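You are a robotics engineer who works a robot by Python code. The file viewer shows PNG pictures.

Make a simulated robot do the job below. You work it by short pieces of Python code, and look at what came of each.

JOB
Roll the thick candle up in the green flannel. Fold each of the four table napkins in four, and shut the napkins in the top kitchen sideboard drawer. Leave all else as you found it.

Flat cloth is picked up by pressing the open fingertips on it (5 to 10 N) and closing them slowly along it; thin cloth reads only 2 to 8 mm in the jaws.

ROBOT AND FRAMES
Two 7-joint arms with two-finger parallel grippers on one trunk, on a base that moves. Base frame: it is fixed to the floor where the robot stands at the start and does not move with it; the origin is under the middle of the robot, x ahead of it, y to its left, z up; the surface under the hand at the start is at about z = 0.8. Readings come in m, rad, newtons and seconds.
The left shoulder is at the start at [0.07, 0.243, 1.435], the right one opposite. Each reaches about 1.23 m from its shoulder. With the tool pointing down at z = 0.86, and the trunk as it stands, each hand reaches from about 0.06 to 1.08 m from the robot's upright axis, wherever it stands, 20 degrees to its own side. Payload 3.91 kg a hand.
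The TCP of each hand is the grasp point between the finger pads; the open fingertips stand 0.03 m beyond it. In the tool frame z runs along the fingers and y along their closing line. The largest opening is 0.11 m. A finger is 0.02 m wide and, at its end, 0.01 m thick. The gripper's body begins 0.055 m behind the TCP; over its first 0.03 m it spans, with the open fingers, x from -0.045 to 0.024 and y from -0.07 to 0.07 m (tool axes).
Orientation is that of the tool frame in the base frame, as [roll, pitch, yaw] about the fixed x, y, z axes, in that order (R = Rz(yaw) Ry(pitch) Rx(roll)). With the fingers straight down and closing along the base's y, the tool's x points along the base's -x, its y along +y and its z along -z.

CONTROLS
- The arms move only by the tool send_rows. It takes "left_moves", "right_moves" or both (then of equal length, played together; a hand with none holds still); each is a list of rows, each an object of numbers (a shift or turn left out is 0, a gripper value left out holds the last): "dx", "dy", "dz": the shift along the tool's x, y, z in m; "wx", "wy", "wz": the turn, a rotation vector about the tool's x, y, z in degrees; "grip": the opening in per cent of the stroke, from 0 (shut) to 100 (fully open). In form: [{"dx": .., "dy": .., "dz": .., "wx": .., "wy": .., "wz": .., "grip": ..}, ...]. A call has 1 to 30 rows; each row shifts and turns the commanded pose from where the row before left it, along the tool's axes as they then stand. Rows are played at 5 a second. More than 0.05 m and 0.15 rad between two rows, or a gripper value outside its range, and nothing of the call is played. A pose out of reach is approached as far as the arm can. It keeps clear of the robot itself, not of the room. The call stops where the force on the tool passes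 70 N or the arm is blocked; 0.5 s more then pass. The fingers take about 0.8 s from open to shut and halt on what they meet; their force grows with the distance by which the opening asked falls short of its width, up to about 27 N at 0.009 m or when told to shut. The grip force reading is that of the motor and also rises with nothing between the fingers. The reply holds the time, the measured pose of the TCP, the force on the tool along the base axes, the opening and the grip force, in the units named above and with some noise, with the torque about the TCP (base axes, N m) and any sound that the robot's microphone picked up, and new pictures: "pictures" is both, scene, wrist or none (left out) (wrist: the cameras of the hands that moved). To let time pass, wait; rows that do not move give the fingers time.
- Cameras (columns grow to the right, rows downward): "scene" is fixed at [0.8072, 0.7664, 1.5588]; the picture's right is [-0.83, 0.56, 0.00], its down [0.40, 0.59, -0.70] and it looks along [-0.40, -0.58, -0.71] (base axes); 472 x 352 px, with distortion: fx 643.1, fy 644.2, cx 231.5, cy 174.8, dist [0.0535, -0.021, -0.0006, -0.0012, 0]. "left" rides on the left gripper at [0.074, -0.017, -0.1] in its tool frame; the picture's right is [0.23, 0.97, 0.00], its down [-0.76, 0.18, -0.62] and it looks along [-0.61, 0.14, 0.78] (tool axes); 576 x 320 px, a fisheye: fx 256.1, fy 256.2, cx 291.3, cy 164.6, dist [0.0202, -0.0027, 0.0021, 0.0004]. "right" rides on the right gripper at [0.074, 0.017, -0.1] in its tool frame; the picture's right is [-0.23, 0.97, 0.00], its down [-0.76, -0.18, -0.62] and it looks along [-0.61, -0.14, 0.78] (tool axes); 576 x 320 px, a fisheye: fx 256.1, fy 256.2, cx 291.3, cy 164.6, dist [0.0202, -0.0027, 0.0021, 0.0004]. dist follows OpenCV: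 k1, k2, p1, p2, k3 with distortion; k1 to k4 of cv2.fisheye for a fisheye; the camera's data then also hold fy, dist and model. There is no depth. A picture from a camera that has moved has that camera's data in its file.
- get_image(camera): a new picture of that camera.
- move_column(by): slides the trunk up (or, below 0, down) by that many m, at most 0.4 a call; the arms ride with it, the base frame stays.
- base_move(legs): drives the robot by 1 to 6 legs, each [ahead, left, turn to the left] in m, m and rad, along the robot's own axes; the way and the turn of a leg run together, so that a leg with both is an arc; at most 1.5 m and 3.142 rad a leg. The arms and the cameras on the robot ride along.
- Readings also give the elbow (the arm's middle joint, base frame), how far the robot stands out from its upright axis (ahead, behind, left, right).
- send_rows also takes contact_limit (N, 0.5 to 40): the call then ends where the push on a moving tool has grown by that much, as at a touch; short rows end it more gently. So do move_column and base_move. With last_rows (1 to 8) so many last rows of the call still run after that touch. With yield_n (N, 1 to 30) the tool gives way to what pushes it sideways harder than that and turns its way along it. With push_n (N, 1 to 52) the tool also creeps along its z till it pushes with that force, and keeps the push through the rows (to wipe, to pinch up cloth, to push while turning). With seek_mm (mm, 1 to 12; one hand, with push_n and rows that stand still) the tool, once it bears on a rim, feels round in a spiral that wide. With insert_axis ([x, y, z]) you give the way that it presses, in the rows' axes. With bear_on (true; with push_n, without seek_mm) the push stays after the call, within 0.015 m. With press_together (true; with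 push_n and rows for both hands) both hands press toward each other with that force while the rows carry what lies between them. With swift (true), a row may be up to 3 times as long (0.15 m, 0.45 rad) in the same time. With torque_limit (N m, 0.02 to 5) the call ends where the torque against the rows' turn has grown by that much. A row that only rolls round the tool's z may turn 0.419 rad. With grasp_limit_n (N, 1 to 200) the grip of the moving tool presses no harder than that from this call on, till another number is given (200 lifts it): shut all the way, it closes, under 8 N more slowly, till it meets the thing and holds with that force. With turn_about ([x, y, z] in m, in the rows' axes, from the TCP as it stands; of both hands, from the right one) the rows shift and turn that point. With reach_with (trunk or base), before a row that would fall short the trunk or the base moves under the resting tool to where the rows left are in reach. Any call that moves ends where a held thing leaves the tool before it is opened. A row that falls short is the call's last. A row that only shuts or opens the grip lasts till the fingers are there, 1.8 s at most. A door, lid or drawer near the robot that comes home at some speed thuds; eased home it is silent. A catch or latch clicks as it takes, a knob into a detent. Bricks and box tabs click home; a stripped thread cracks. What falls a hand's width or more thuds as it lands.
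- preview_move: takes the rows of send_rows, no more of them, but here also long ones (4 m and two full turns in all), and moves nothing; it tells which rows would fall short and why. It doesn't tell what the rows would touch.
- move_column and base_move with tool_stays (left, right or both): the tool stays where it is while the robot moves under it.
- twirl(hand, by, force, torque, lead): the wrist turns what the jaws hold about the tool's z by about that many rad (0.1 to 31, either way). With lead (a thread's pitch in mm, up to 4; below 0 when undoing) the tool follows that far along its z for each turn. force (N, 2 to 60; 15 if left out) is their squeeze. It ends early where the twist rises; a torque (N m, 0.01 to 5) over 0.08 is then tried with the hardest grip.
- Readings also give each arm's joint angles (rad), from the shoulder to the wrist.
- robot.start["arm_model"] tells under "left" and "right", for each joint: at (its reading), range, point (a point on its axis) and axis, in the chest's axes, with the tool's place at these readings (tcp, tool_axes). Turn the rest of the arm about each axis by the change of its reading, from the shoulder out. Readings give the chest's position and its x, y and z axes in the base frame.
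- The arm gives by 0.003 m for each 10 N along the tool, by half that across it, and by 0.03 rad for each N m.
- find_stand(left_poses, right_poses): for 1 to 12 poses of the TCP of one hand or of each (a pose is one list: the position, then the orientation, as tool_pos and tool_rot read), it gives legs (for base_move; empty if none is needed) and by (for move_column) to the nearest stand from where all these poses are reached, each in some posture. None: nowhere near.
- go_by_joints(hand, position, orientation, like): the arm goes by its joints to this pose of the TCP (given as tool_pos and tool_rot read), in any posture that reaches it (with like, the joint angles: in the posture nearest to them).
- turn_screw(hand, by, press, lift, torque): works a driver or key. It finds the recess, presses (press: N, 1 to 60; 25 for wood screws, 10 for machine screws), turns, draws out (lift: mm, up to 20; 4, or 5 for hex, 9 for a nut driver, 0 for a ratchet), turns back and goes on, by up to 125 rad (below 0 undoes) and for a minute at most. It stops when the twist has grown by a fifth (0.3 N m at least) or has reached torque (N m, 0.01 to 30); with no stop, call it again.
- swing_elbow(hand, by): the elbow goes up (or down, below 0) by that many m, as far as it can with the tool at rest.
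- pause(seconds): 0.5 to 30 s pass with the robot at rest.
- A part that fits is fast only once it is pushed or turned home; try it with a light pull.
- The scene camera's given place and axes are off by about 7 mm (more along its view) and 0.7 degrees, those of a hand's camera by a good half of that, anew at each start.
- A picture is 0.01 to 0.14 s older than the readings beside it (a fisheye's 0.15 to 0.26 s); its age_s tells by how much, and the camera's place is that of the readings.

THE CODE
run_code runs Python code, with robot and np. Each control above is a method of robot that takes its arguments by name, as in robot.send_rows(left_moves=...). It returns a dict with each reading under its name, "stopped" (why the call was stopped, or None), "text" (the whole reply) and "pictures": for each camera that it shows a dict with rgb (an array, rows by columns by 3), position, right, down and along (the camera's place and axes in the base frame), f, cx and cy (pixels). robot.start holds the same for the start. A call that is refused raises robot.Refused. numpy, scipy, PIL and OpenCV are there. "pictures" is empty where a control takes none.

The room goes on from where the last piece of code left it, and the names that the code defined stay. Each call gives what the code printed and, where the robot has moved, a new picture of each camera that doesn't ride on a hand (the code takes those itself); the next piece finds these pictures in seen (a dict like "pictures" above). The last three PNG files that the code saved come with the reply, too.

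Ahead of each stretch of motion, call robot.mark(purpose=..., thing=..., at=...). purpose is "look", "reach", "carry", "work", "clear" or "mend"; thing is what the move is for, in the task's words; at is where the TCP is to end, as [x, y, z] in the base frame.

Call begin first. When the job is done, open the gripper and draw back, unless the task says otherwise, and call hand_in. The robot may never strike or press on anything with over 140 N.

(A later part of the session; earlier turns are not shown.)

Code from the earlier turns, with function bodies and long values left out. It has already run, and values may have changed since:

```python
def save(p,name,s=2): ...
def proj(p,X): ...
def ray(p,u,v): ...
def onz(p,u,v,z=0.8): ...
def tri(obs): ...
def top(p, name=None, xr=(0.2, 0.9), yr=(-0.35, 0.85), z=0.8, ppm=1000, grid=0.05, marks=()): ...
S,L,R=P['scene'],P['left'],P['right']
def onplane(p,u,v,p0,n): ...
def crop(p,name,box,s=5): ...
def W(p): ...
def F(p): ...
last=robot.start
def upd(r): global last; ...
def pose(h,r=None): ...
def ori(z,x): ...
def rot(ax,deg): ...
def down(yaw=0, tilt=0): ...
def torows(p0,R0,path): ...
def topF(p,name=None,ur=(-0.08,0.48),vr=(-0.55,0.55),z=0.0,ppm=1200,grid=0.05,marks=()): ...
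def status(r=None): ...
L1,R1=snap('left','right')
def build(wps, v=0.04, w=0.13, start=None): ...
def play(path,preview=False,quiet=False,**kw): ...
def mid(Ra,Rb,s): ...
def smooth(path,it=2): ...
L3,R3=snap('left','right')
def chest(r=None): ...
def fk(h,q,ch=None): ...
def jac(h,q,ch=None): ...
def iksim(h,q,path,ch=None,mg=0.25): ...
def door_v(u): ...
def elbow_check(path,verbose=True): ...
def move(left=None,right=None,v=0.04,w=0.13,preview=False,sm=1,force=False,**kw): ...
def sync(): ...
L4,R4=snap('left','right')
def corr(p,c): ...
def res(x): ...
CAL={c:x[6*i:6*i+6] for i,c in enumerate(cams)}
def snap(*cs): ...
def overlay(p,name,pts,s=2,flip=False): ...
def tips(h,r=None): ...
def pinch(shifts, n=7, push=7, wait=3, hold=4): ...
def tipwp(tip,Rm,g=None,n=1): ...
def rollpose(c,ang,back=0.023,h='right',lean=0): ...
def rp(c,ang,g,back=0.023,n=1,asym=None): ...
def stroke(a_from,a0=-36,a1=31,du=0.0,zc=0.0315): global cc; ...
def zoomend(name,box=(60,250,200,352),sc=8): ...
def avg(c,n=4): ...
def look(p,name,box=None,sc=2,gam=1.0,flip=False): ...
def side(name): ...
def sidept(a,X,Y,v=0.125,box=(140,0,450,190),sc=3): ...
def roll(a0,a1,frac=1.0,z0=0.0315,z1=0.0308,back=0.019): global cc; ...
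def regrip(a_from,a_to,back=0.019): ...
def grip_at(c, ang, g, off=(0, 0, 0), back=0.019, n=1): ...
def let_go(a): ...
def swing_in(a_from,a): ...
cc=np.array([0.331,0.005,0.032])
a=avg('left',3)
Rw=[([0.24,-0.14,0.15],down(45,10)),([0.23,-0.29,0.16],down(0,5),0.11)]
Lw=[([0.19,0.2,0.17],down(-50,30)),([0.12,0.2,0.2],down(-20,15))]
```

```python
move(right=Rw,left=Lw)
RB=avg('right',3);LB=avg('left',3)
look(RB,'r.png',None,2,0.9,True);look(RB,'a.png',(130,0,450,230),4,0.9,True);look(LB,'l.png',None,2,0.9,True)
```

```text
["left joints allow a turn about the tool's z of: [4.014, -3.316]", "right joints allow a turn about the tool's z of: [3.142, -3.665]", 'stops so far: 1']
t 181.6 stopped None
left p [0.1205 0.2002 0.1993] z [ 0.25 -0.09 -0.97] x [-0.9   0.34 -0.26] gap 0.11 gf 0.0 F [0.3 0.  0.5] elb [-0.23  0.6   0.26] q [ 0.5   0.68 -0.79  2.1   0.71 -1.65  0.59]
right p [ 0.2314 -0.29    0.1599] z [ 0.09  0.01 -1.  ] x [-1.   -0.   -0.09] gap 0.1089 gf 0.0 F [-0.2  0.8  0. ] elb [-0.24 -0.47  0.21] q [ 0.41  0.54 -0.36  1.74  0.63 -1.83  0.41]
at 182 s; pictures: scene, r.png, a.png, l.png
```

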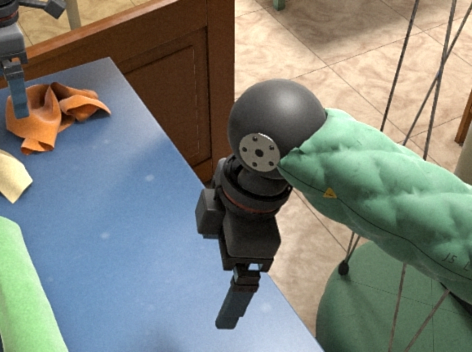

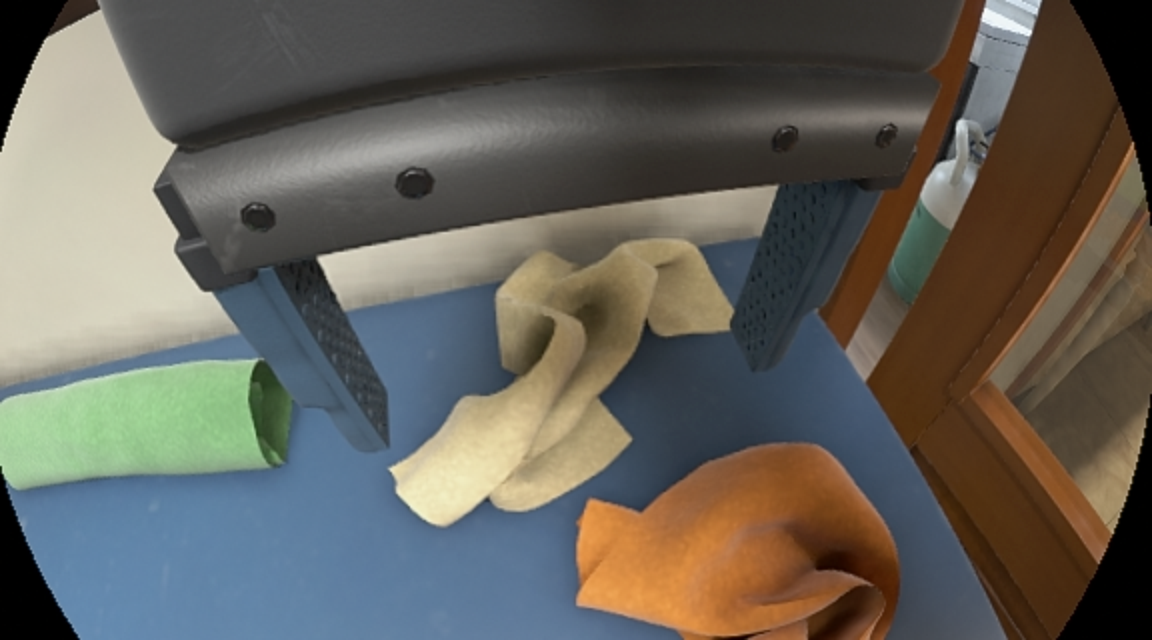

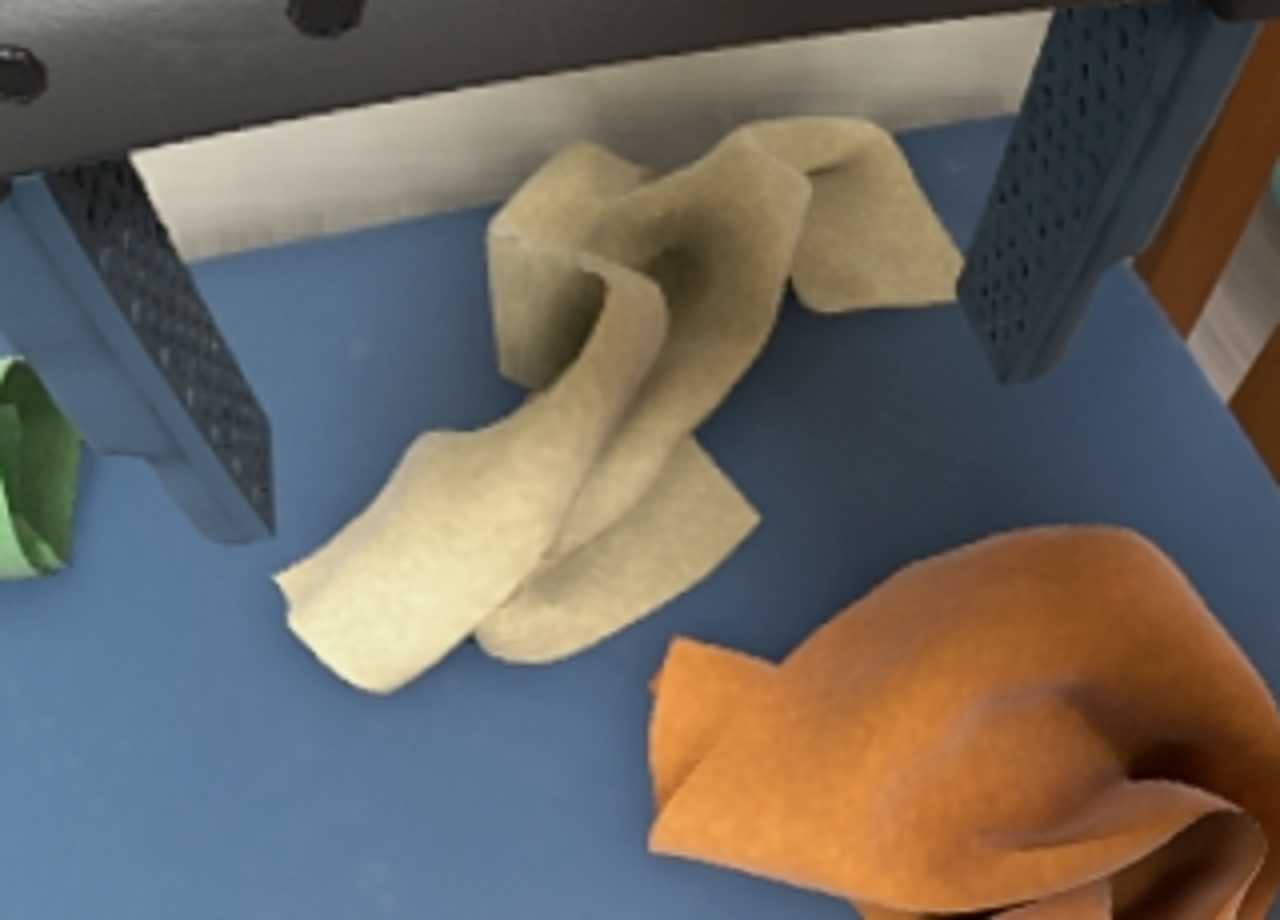

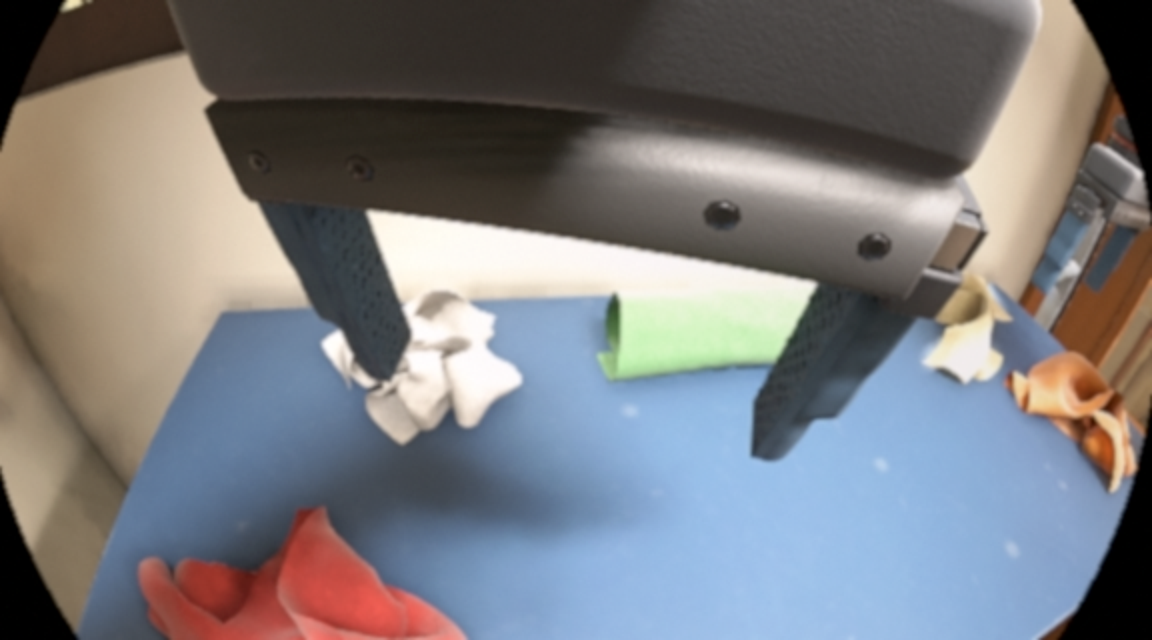

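```python
R1c,R3c,Rc0=[corr(p,CAL['right']) for p in (R1,R3,R)]
def px2(x,y): return (x/2-0.25,y/2-0.25)
def zf(X,Y,box,sc): return (box[2]-(X+.5)/sc-.5,box[3]-(Y+.5)/sc-.5)   # flipped zoom -> pixel
def f2(X,Y): return zf(X,Y,(0,0,576,320),2)
def T(*obs):
    X,e=tri([(p,*uv) for p,uv in obs]);print(F(X).round(4),[list(x) for x in e]);return F(X)
bx=(130,0,450,230)
A=T((RB,zf(274,578,bx,4)),(R3c,px2(650,269)),(R1c,px2(530,130)))
A2=T((RB,zf(385,693,bx,4)),(R3c,px2(617,235)),(R1c,px2(485,95)))
C=T((RB,zf(761,517,bx,4)),(R3c,px2(497,275)),(R1c,px2(376,162)))
B=T((Rc0,px2(368,87)),(R3c,px2(419,335)),(R1c,px2(317,245)))
topF(RB,'t.png',ur=(0.18,0.44),vr=(-0.47,-0.13),ppm=3000,grid=0.02,marks=[A,C,B,A2])
look(corr(R4,CAL['right']),'a.png',(0,150,120,320),5,0.9,True)
```

```text
[ 0.2921 -0.1973  0.0004] [[np.float64(-0.6), np.float64(-0.6)], [np.float64(0.8), np.float64(0.1)], [np.float64(-0.5), np.float64(0.4)]]
[ 0.2543 -0.2248 -0.0018] [[np.float64(0.1), np.float64(0.1)], [np.float64(0.4), np.float64(-0.4)], [np.float64(-0.4), np.float64(0.5)]]
[ 0.2811 -0.3353  0.0022] [[np.float64(-1.0), np.float64(-0.4)], [np.float64(0.8), np.float64(-0.0)], [np.float64(-0.2), np.float64(0.3)]]
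[ 0.3403 -0.4326  0.0036] [[np.float64(-0.2), np.float64(-0.1)], [np.float64(0.1), np.float64(-0.0)], [np.float64(0.1), np.float64(0.1)]]
at 182 s; pictures: t.png, a.png
```

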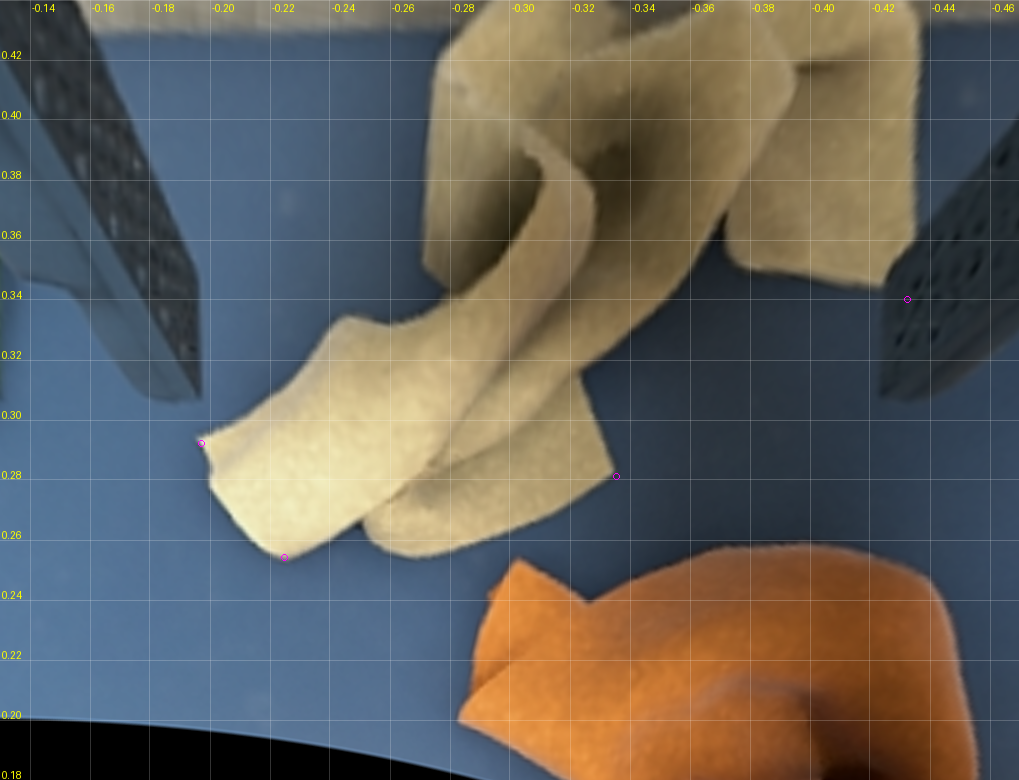

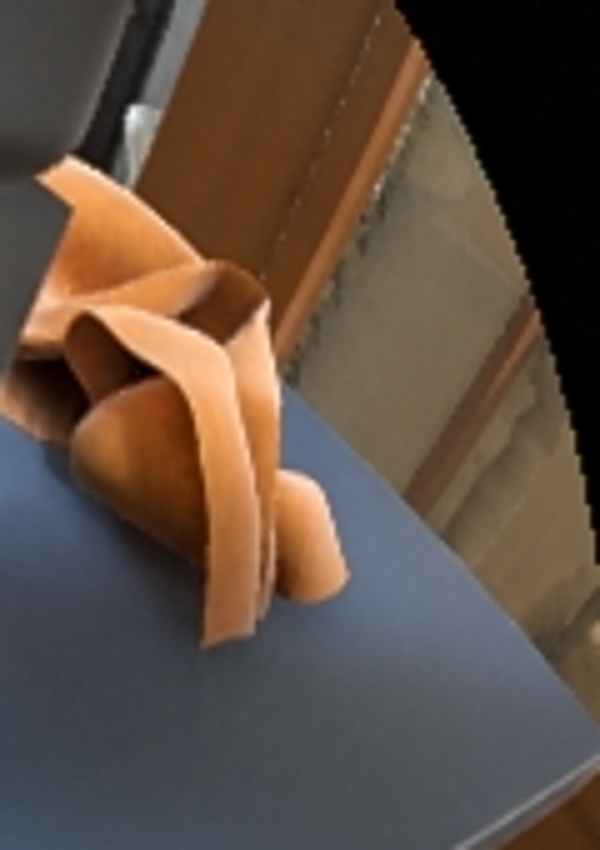

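```python
def corner_pose(tip,diag,d=0.024,tilt=8,h=0.0):
    dg=np.array([diag[0],diag[1],0.]);dg/=np.linalg.norm(dg)
    Rm=down(np.degrees(np.arctan2(dg[1],dg[0])),tilt)
    t=np.array([tip[0],tip[1],h+0.01*np.sin(np.radians(abs(tilt)))])+d*dg
    return t-0.03*Rm[:,2],Rm
pA,RA=corner_pose(A,(-0.12,-1),0.023,9);pC,RC=corner_pose(C,(0.4,0.92),0.023,9)
robot.mark(purpose='reach',thing='beige table napkin',at=list(W(pC)))
Lw=[([0.2,0.0,0.17],mid(pose('left')[1],RA,.55),0.06),(pA+[0,0.03,0.075],RA,0.028),(pA+[0,0,0.03],RA,0.028,2)]
Rw=[([0.25,-0.32,0.15],mid(pose('right')[1],RC,.55),0.06),(pC+[0,-0.005,0.075],RC,0.028),(pC+[0,0,0.03],RC,0.028,2)]
move(left=Lw,right=Rw,preview=True)
move(left=Lw,right=Rw)
def proj_tips(h,dz):
    return [t+np.array([0,0,-dz]) for t in tips(h)]
a,b=snap('left','right')
overlay(a,'l.png',proj_tips('left',0.03),flip=True);overlay(b,'r.png',proj_tips('right',0.03),flip=True)
```

```text
left elbow clearance 0.27 at [-0.2   0.58  0.26] end [-0.02  0.19  0.32] minz 0.26 q_end [ 0.93 -0.09 -1.21  0.92  0.93 -1.36 -0.78] least margin j2 0.31
   right elbow clearance 0.22 at [-0.21 -0.53  0.27] end [-0.2  -0.51  0.27] minz 0.24 q_end [ 0.56  0.64 -0.65  1.41  0.92 -1.47 -0.77] least margin j6 0.25
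14 rows: every row is in reach
   ["left joints allow a turn about the tool's z of: [2.269, -3.491]", "right joints allow a turn about the tool's z of: [4.538, -2.269]", 'stops so far: 1']
t 185.7 stopped None
left p [ 0.2926 -0.2146  0.0605] z [-0.02 -0.15 -0.99] x [ 0.11  0.98 -0.15] gap 0.0282 gf 0.1 F [-0.3 -0.   0.1] elb [-0.03  0.2   0.32] q [ 0.92 -0.08 -1.2   0.96  0.91 -1.38 -0.75]
right p [ 0.2887 -0.3198  0.0604] z [ 0.06  0.14 -0.99] x [-0.4  -0.91 -0.15] gap 0.0277 gf 0.1 F [-0.4  0.4 -0.1] elb [-0.21 -0.5   0.26] q [ 0.52  0.63 -0.58  1.44  0.88 -1.5  -0.78]
at 186 s; pictures: scene, l.png, r.png
```

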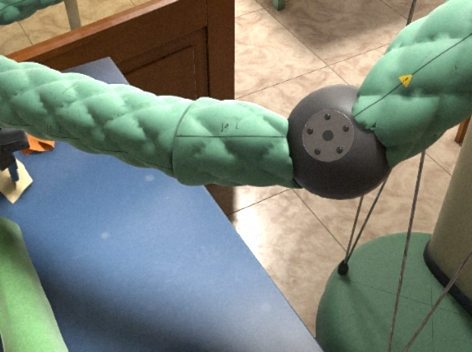

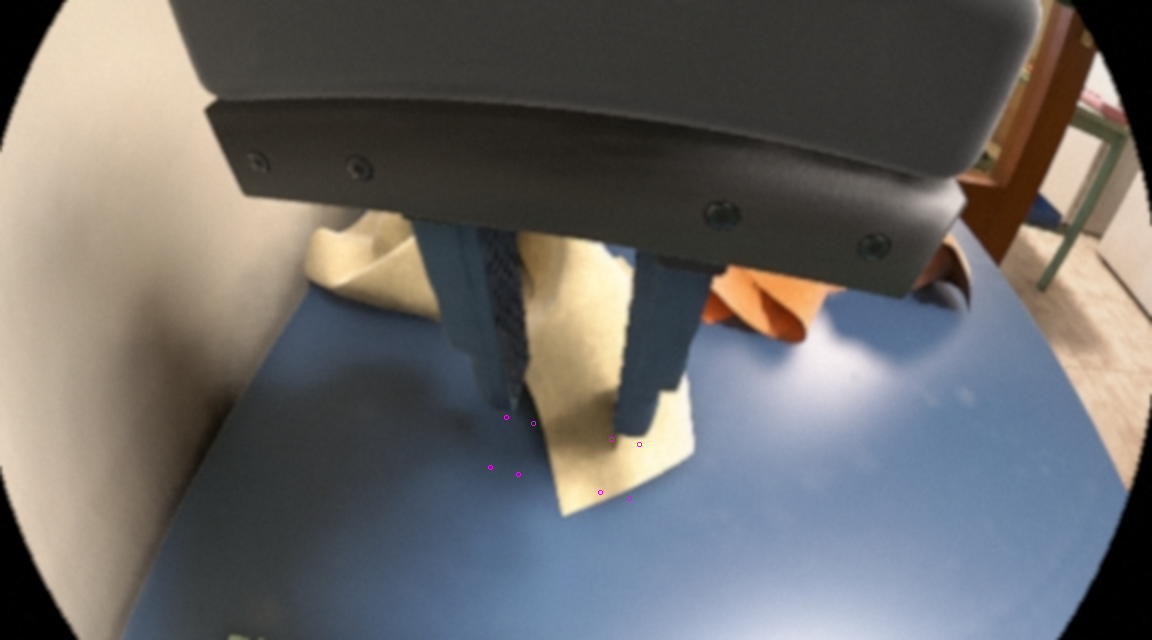

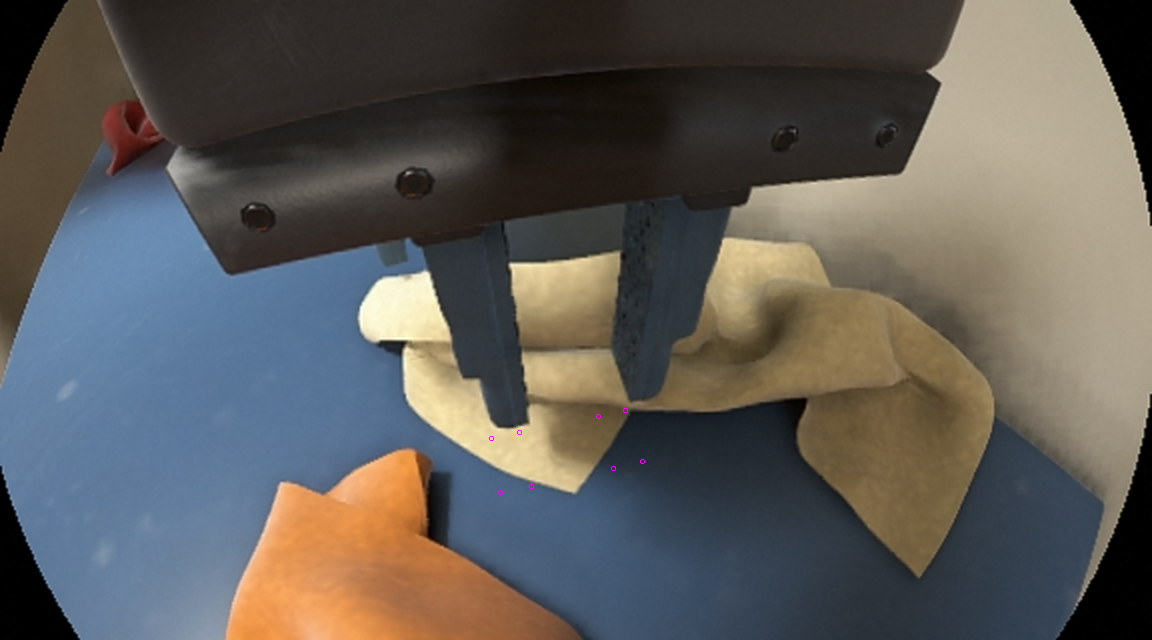

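```python
pA2=pA+[-0.006,-0.001,0];pC2=pC+[-0.003,0.002,0]
move(left=[(pA2+[0,0,0.005],RA,None,3)],right=[(pC2+[0,0,0.005],RC,None,3)],sm=0,quiet=True)
pinch({'left':[0,0,0],'right':[0,0,0]},n=5,wait=4,hold=3)
a,b=snap('left','right');look(a,'l.png',(180,0,420,170),4,1,True);look(b,'r.png',(170,0,410,170),4,1,True)
```

```text
["left joints allow a turn about the tool's z of: [2.269, -3.316]", "right joints allow a turn about the tool's z of: [4.538, -2.269]", 'stops so far: 1']
t 190.3 stopped None
left p [ 0.2834 -0.2179  0.0321] z [-0.02 -0.15 -0.99] x [ 0.12  0.98 -0.15] gap 0.002 gf 27.6 F [-0.2 -0.3  7.8] elb [-0.04  0.2   0.31] q [ 0.9  -0.1  -1.21  0.92  0.9  -1.34 -0.77]
right p [ 0.2862 -0.3152  0.0326] z [ 0.06  0.14 -0.99] x [-0.39 -0.91 -0.16] gap 0.0 gf 21.2 F [ 0.3 -0.4  5.4] elb [-0.21 -0.49  0.25] q [ 0.51  0.61 -0.59  1.41  0.86 -1.46 -0.8 ]
['stops so far: 1']
at 190 s; pictures: scene, l.png, r.png
```

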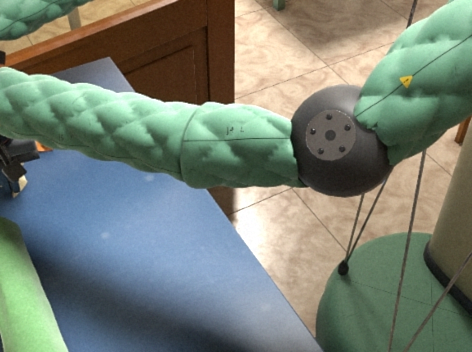

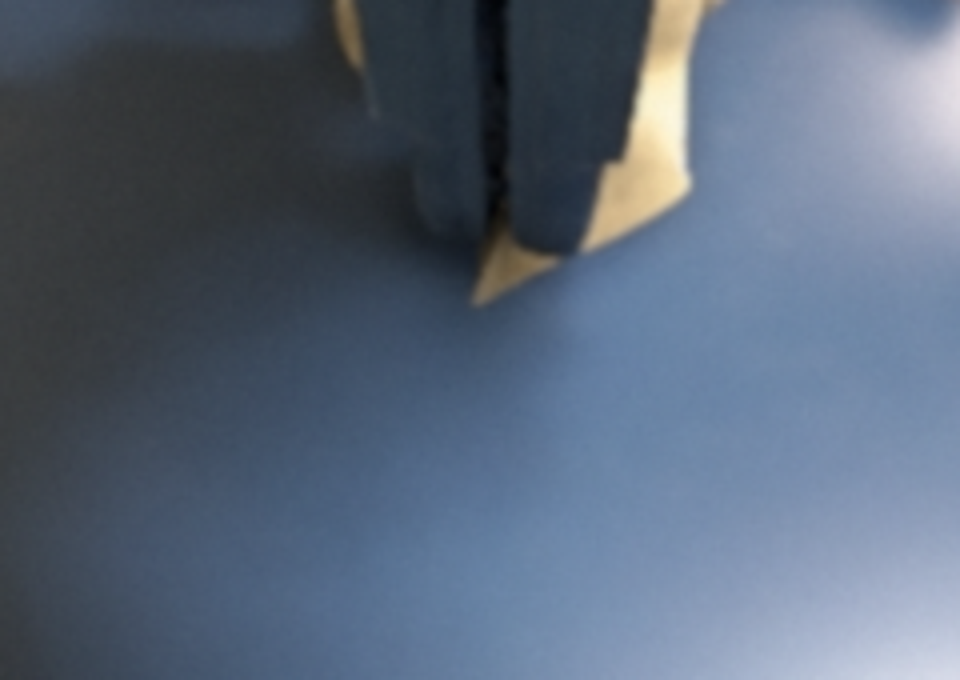

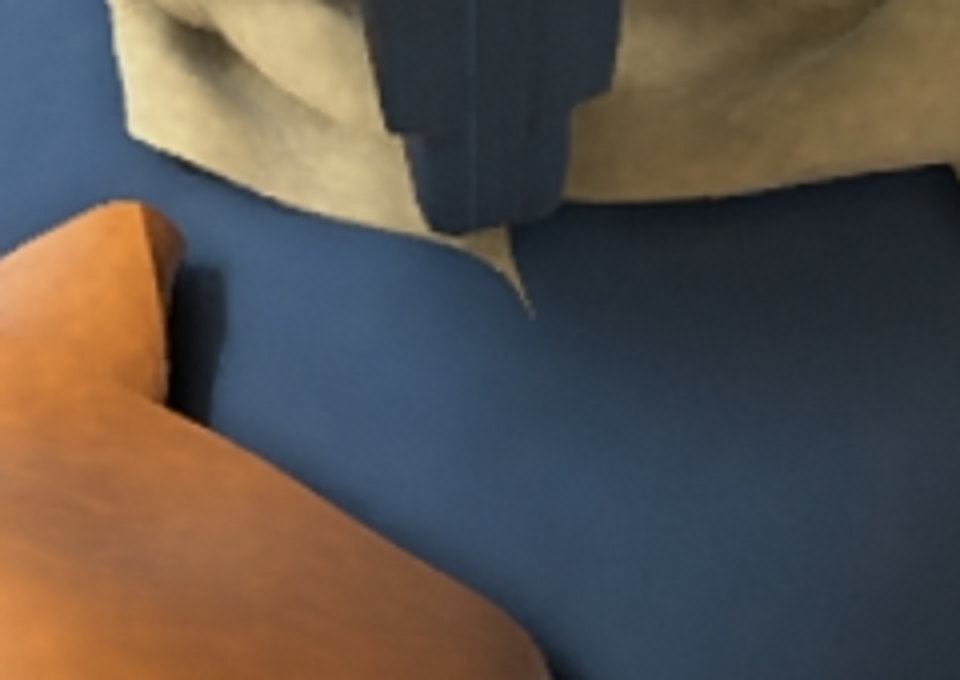

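```python
robot.mark(purpose='work',thing='beige table napkin',at=list(W([0.24,-0.3,0.16])))
def holdR(h,tilt=30,pitch=0,yaw=0):
    # closing along the depth, camera outward; tilt points the fingers inward, pitch points them away from the robot
    return rot([0,1,0],-pitch)@down((-90 if h=='left' else 90)+yaw,tilt)
Lw=[tipwp([0.283,-0.215,0.03],RA,None,2),tipwp([0.26,-0.17,0.13],holdR('left',22,8))]
Rw=[tipwp([0.287,-0.31,0.03],RC,None,2),tipwp([0.26,-0.315,0.13],holdR('right',22,8,-10))]
move(left=Lw,right=Rw)
a,b=snap('left','right');look(a,'l.png',None,2,1,True);look(b,'r.png',None,2,1,True)
```

```text
off left [-0.0009  0.0014 -0.003 ] 0.003
   ["left joints allow a turn about the tool's z of: [2.618, -2.793]", "right joints allow a turn about the tool's z of: [4.887, -1.92]", 'stops so far: 1']
t 192.4 stopped None
left p [ 0.2553 -0.1573  0.1545] z [ 0.13 -0.38 -0.92] x [ 0.05  0.93 -0.37] gap 0.002 gf 27.1 F [-0.   0.2  0. ] elb [-0.05  0.33  0.28] q [ 0.82  0.15 -1.09  1.45  0.86 -1.33 -0.56]
right p [ 0.2528 -0.3249  0.1554] z [ 0.2   0.37 -0.91] x [-0.11 -0.91 -0.4 ] gap 0.0 gf 21.7 F [-0.8  0.2 -0.5] elb [-0.26 -0.56  0.28] q [ 0.42  0.75 -0.44  1.67  1.11 -1.4  -1.02]
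at 192 s; pictures: scene, l.png, r.png
```

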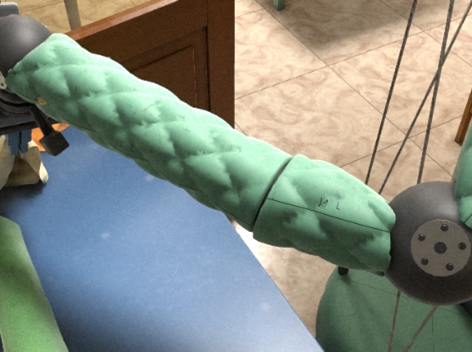

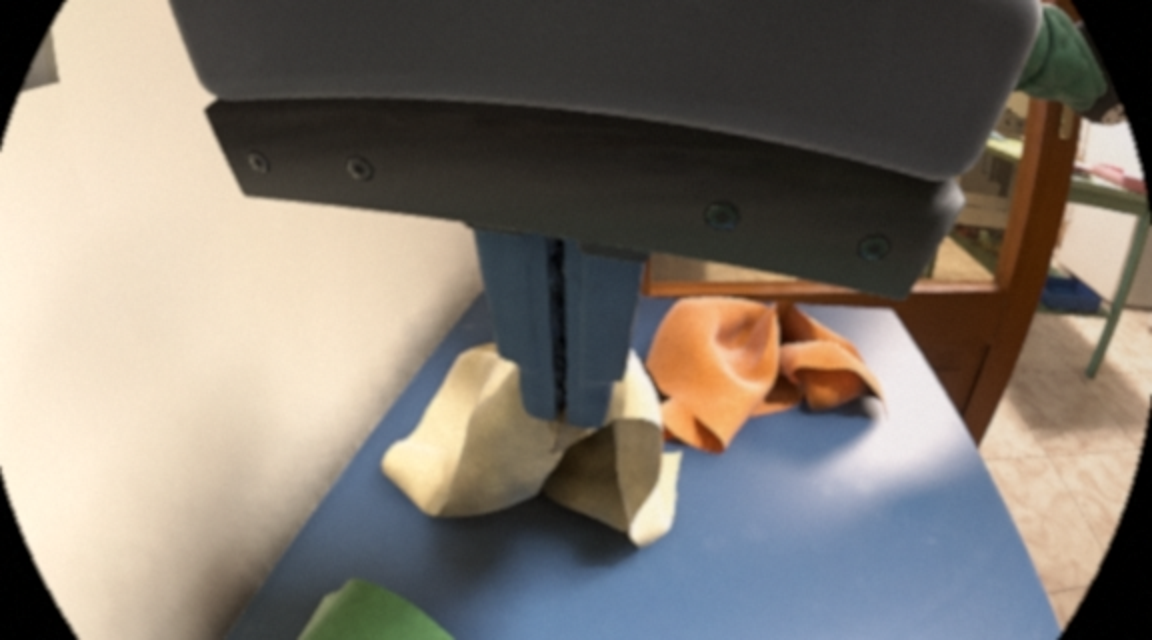

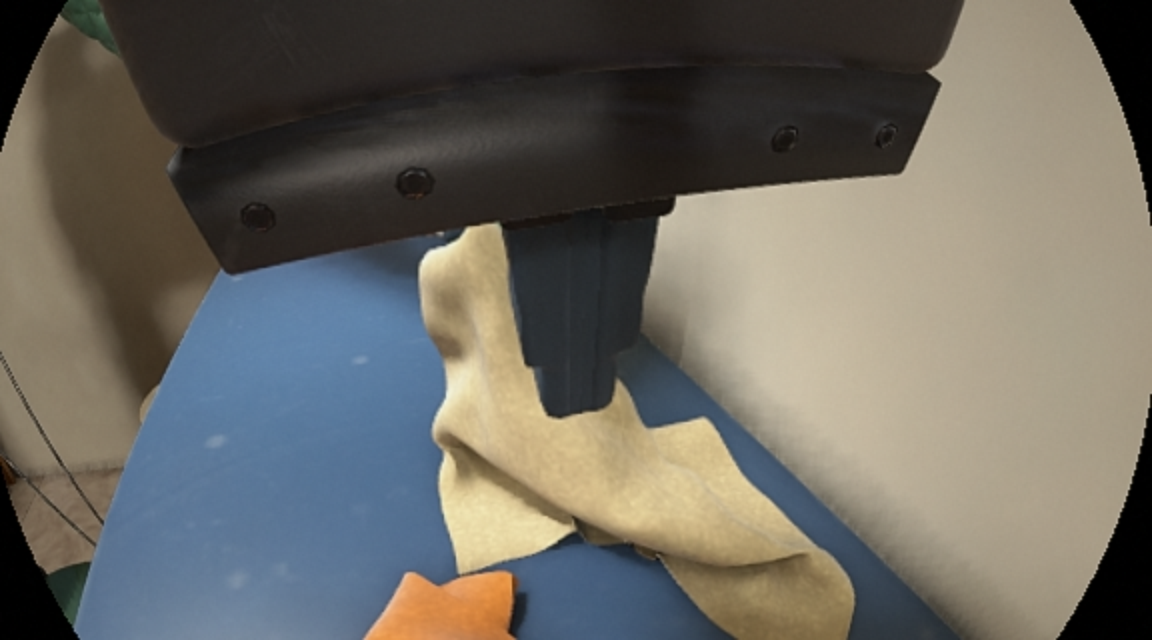

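```python
def Z(p,uv,z=0.002): return F(onz(p,uv[0],uv[1],0.8+z))
C=T((b,f2(459,573)),(a,f2(682,453)))
print(Z(b,f2(459,573)),Z(b,f2(575,525)),Z(b,f2(441,490)))
topF(b,'t.png',ur=(0.18,0.44),vr=(-0.42,-0.1),ppm=3000,grid=0.02,marks=[C])
```

```text
[ 0.2227 -0.2793  0.0041] [[np.float64(3.7), np.float64(-0.7)], [np.float64(3.0), np.float64(0.4)]]
[ 0.2265 -0.278   0.002 ] [ 0.2915 -0.2669  0.002 ] [ 0.2299 -0.22    0.002 ]
at 192 s; pictures: t.png
```

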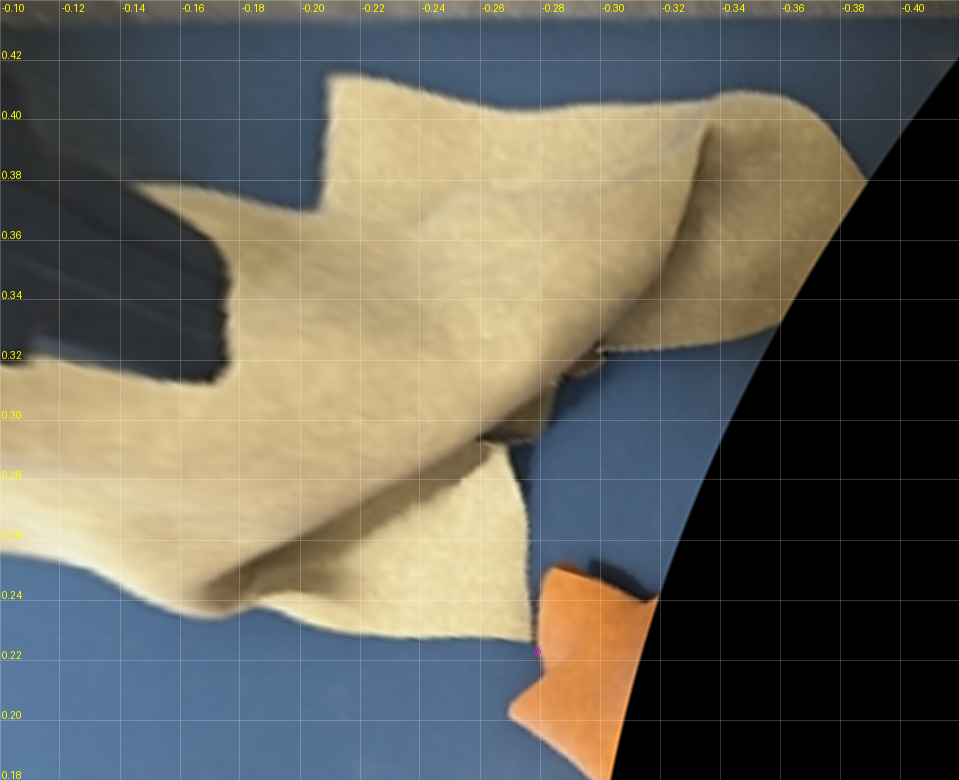

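```python
robot.mark(purpose='mend',thing='beige table napkin',at=list(W([0.245,-0.258,0.031])))
RC=down(62,6);tC=np.array([0.247,-0.256,0.001])
Lw=[tipwp([0.26,-0.163,0.135],holdR('left',45,8))]
Rw=[tipwp([0.252,-0.28,0.09],RC,0.036),tipwp(tC+[0,-0.003,0.035],RC,0.036,2)]
move(left=Lw,right=Rw,preview=True)
move(left=Lw,right=Rw)
a,b=snap('left','right');overlay(b,'r.png',proj_tips('right',0.035),flip=True);look(a,'l.png',None,2,1,True)
topF(b,'t.png',ur=(0.18,0.34),vr=(-0.34,-0.16),ppm=4000,grid=0.02,marks=tips('right'))
```

```text
left elbow clearance 0.49 at [-0.1   0.36  0.24] end [-0.1   0.36  0.24] minz 0.24 q_end [ 0.7   0.21 -0.94  1.45  1.12 -1.06 -0.84] least margin j2 0.57
   right elbow clearance 0.20 at [-0.24 -0.55  0.27] end [-0.21 -0.5   0.24] minz 0.24 q_end [ 0.49  0.6  -0.63  1.56  0.81 -1.57 -0.58] least margin j6 0.40
6 rows: every row is in reach
   ["left joints allow a turn about the tool's z of: [2.269, -3.142]", "right joints allow a turn about the tool's z of: [4.189, -2.618]", 'stops so far: 1']
t 194.8 stopped None
left p [ 0.2572 -0.1422  0.1553] z [ 0.1  -0.71 -0.7 ] x [ 0.1   0.71 -0.7 ] gap 0.002 gf 27.5 F [0.1 0.4 0.1] elb [-0.1   0.37  0.24] q [ 0.7   0.21 -0.95  1.48  1.11 -1.06 -0.82]
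right p [ 0.2465 -0.2628  0.0644] z [ 0.05  0.09 -0.99] x [-0.47 -0.88 -0.1 ] gap 0.0356 gf 0.1 F [-0.8 -0.1 -0.1] elb [-0.22 -0.5   0.25] q [ 0.48  0.62 -0.62  1.58  0.81 -1.56 -0.58]
at 195 s; pictures: scene, r.png, l.png, t.png
```

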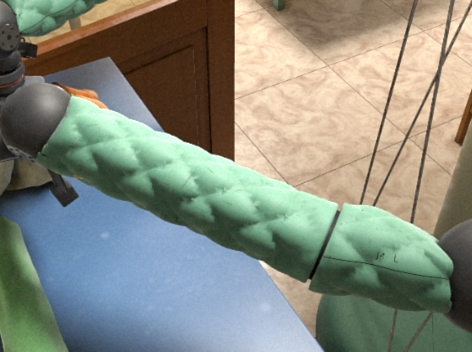

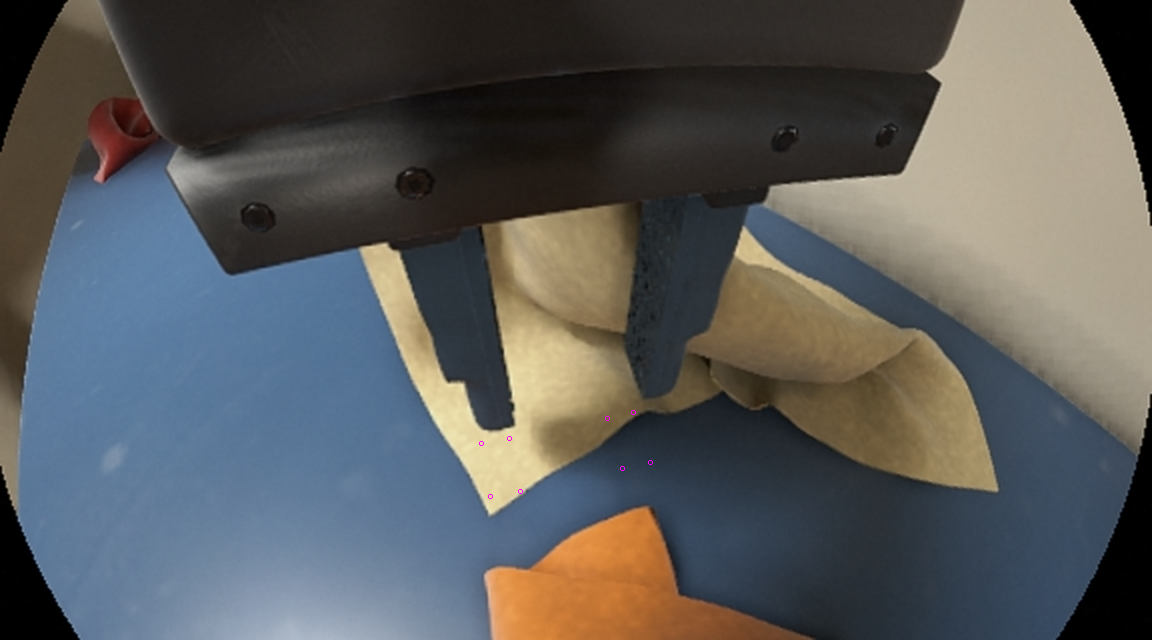

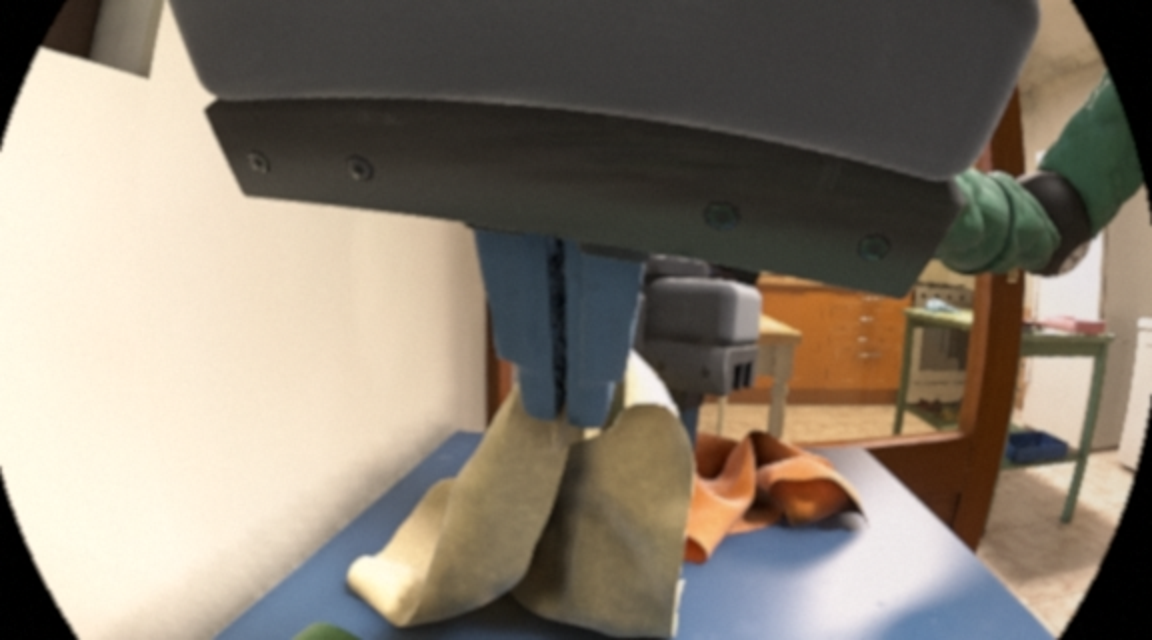

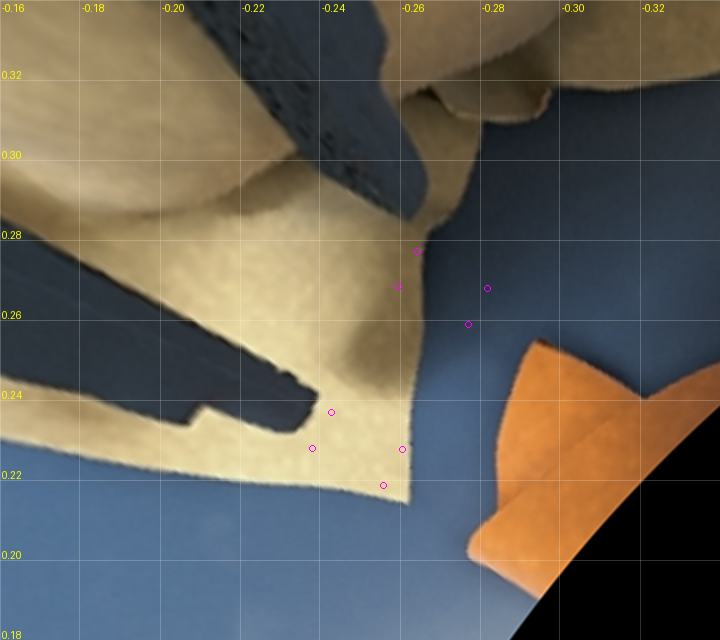

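```python
RC=down(55,3);tC=np.array([0.238,-0.2405,0.001])
move(right=[tipwp(tC+[0,-0.004,0.02],RC,0.036,2),tipwp(tC+[0,0,0.004],RC,0.036,2)],sm=0,quiet=True)
pinch({'right':[0,0,0]},n=6,wait=4,hold=3)
b,=snap('right');look(b,'r.png',(170,0,410,170),4,1,True)
```

```text
["right joints allow a turn about the tool's z of: [3.84, -2.793]", 'stops so far: 1']
t 199.0 stopped None
left p [ 0.2577 -0.1419  0.1555] z [ 0.1  -0.71 -0.7 ] x [ 0.1   0.71 -0.7 ] gap 0.002 gf 28.1 F [ 0.1  0.2 -0.1] elb [-0.1   0.37  0.24] q [ 0.7   0.21 -0.95  1.47  1.11 -1.06 -0.82]
right p [ 0.2373 -0.2421  0.0319] z [ 0.03  0.04 -1.  ] x [-0.57 -0.82 -0.05] gap 0.0015 gf 26.0 F [-1.2  0.9  7.2] elb [-0.22 -0.48  0.23] q [ 0.47  0.57 -0.64  1.55  0.74 -1.57 -0.44]
['stops so far: 1']
at 199 s; pictures: scene, r.png
```

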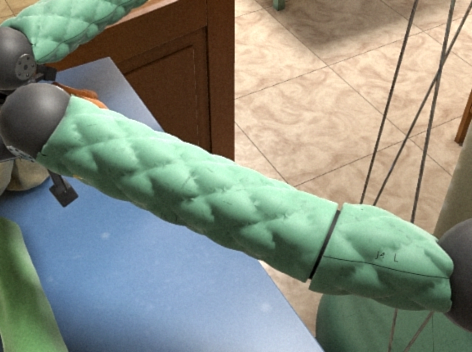

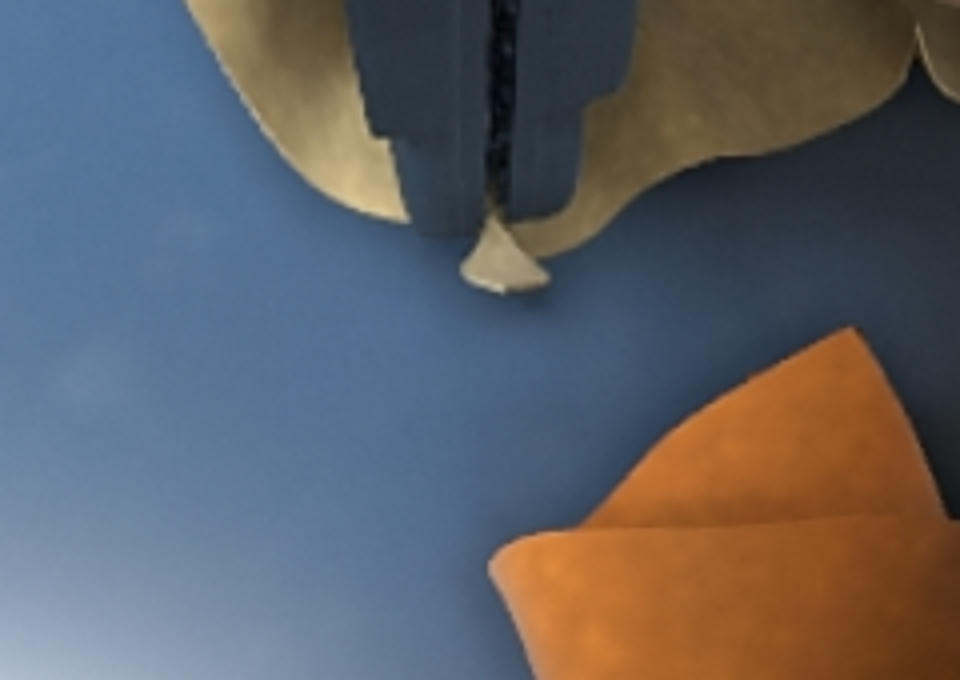

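```python
robot.mark(purpose='work',thing='beige table napkin',at=list(W([0.05,-0.11,0.33])))
HL=down(-55,40);HR=down(55,40)
Lw=[tipwp([0.25,-0.13,0.15],down(-78,42)),tipwp([0.21,-0.08,0.24],down(-65,40)),tipwp([0.13,0.02,0.31],HL),tipwp([0.07,0.09,0.32],HL)]
Rw=[tipwp([0.232,-0.243,0.05],down(55,10)),tipwp([0.2,-0.245,0.2],down(55,28)),tipwp([0.13,-0.16,0.31],HR),tipwp([0.07,-0.10,0.32],HR)]
move(left=Lw,right=Rw,preview=True)
move(left=Lw,right=Rw)
a,b,s=snap('left','right','scene');look(a,'l.png',None,2,1,True);look(b,'r.png',None,2,1,True);save(s,'s.png')
```

```text
left elbow clearance 0.26 at [-0.23  0.59  0.26] end [-0.23  0.59  0.26] minz 0.24 q_end [ 0.49  0.67 -0.68  2.34  0.87 -1.4   0.15] least margin j4 0.17
   right elbow clearance 0.22 at [-0.28 -0.55  0.24] end [-0.3  -0.51  0.21] minz 0.21 q_end [ 0.27  0.62 -0.35  2.35  0.94 -1.52 -0.08] least margin j4 0.16
14 rows: every row is in reach
  off right [-0.0022  0.0016 -0.0032] 0.006
   ["left joints allow a turn about the tool's z of: [4.538, -2.967]", "right joints allow a turn about the tool's z of: [3.491, -3.316]", 'stops so far: 1']
t 202.9 stopped None
left p [0.0573 0.1067 0.3424] z [ 0.37 -0.53 -0.76] x [-0.44  0.63 -0.65] gap 0.002 gf 26.8 F [0.2 0.2 0.1] elb [-0.23  0.6   0.26] q [ 0.49  0.66 -0.69  2.35  0.86 -1.4   0.16]
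right p [ 0.0567 -0.1142  0.3398] z [ 0.37  0.53 -0.77] x [-0.44 -0.63 -0.64] gap 0.0015 gf 25.9 F [-1.6  0.  -0.6] elb [-0.31 -0.51  0.21] q [ 0.26  0.64 -0.34  2.37  0.95 -1.5  -0.08]
at 204 s; pictures: scene, l.png, r.png, s.png
```

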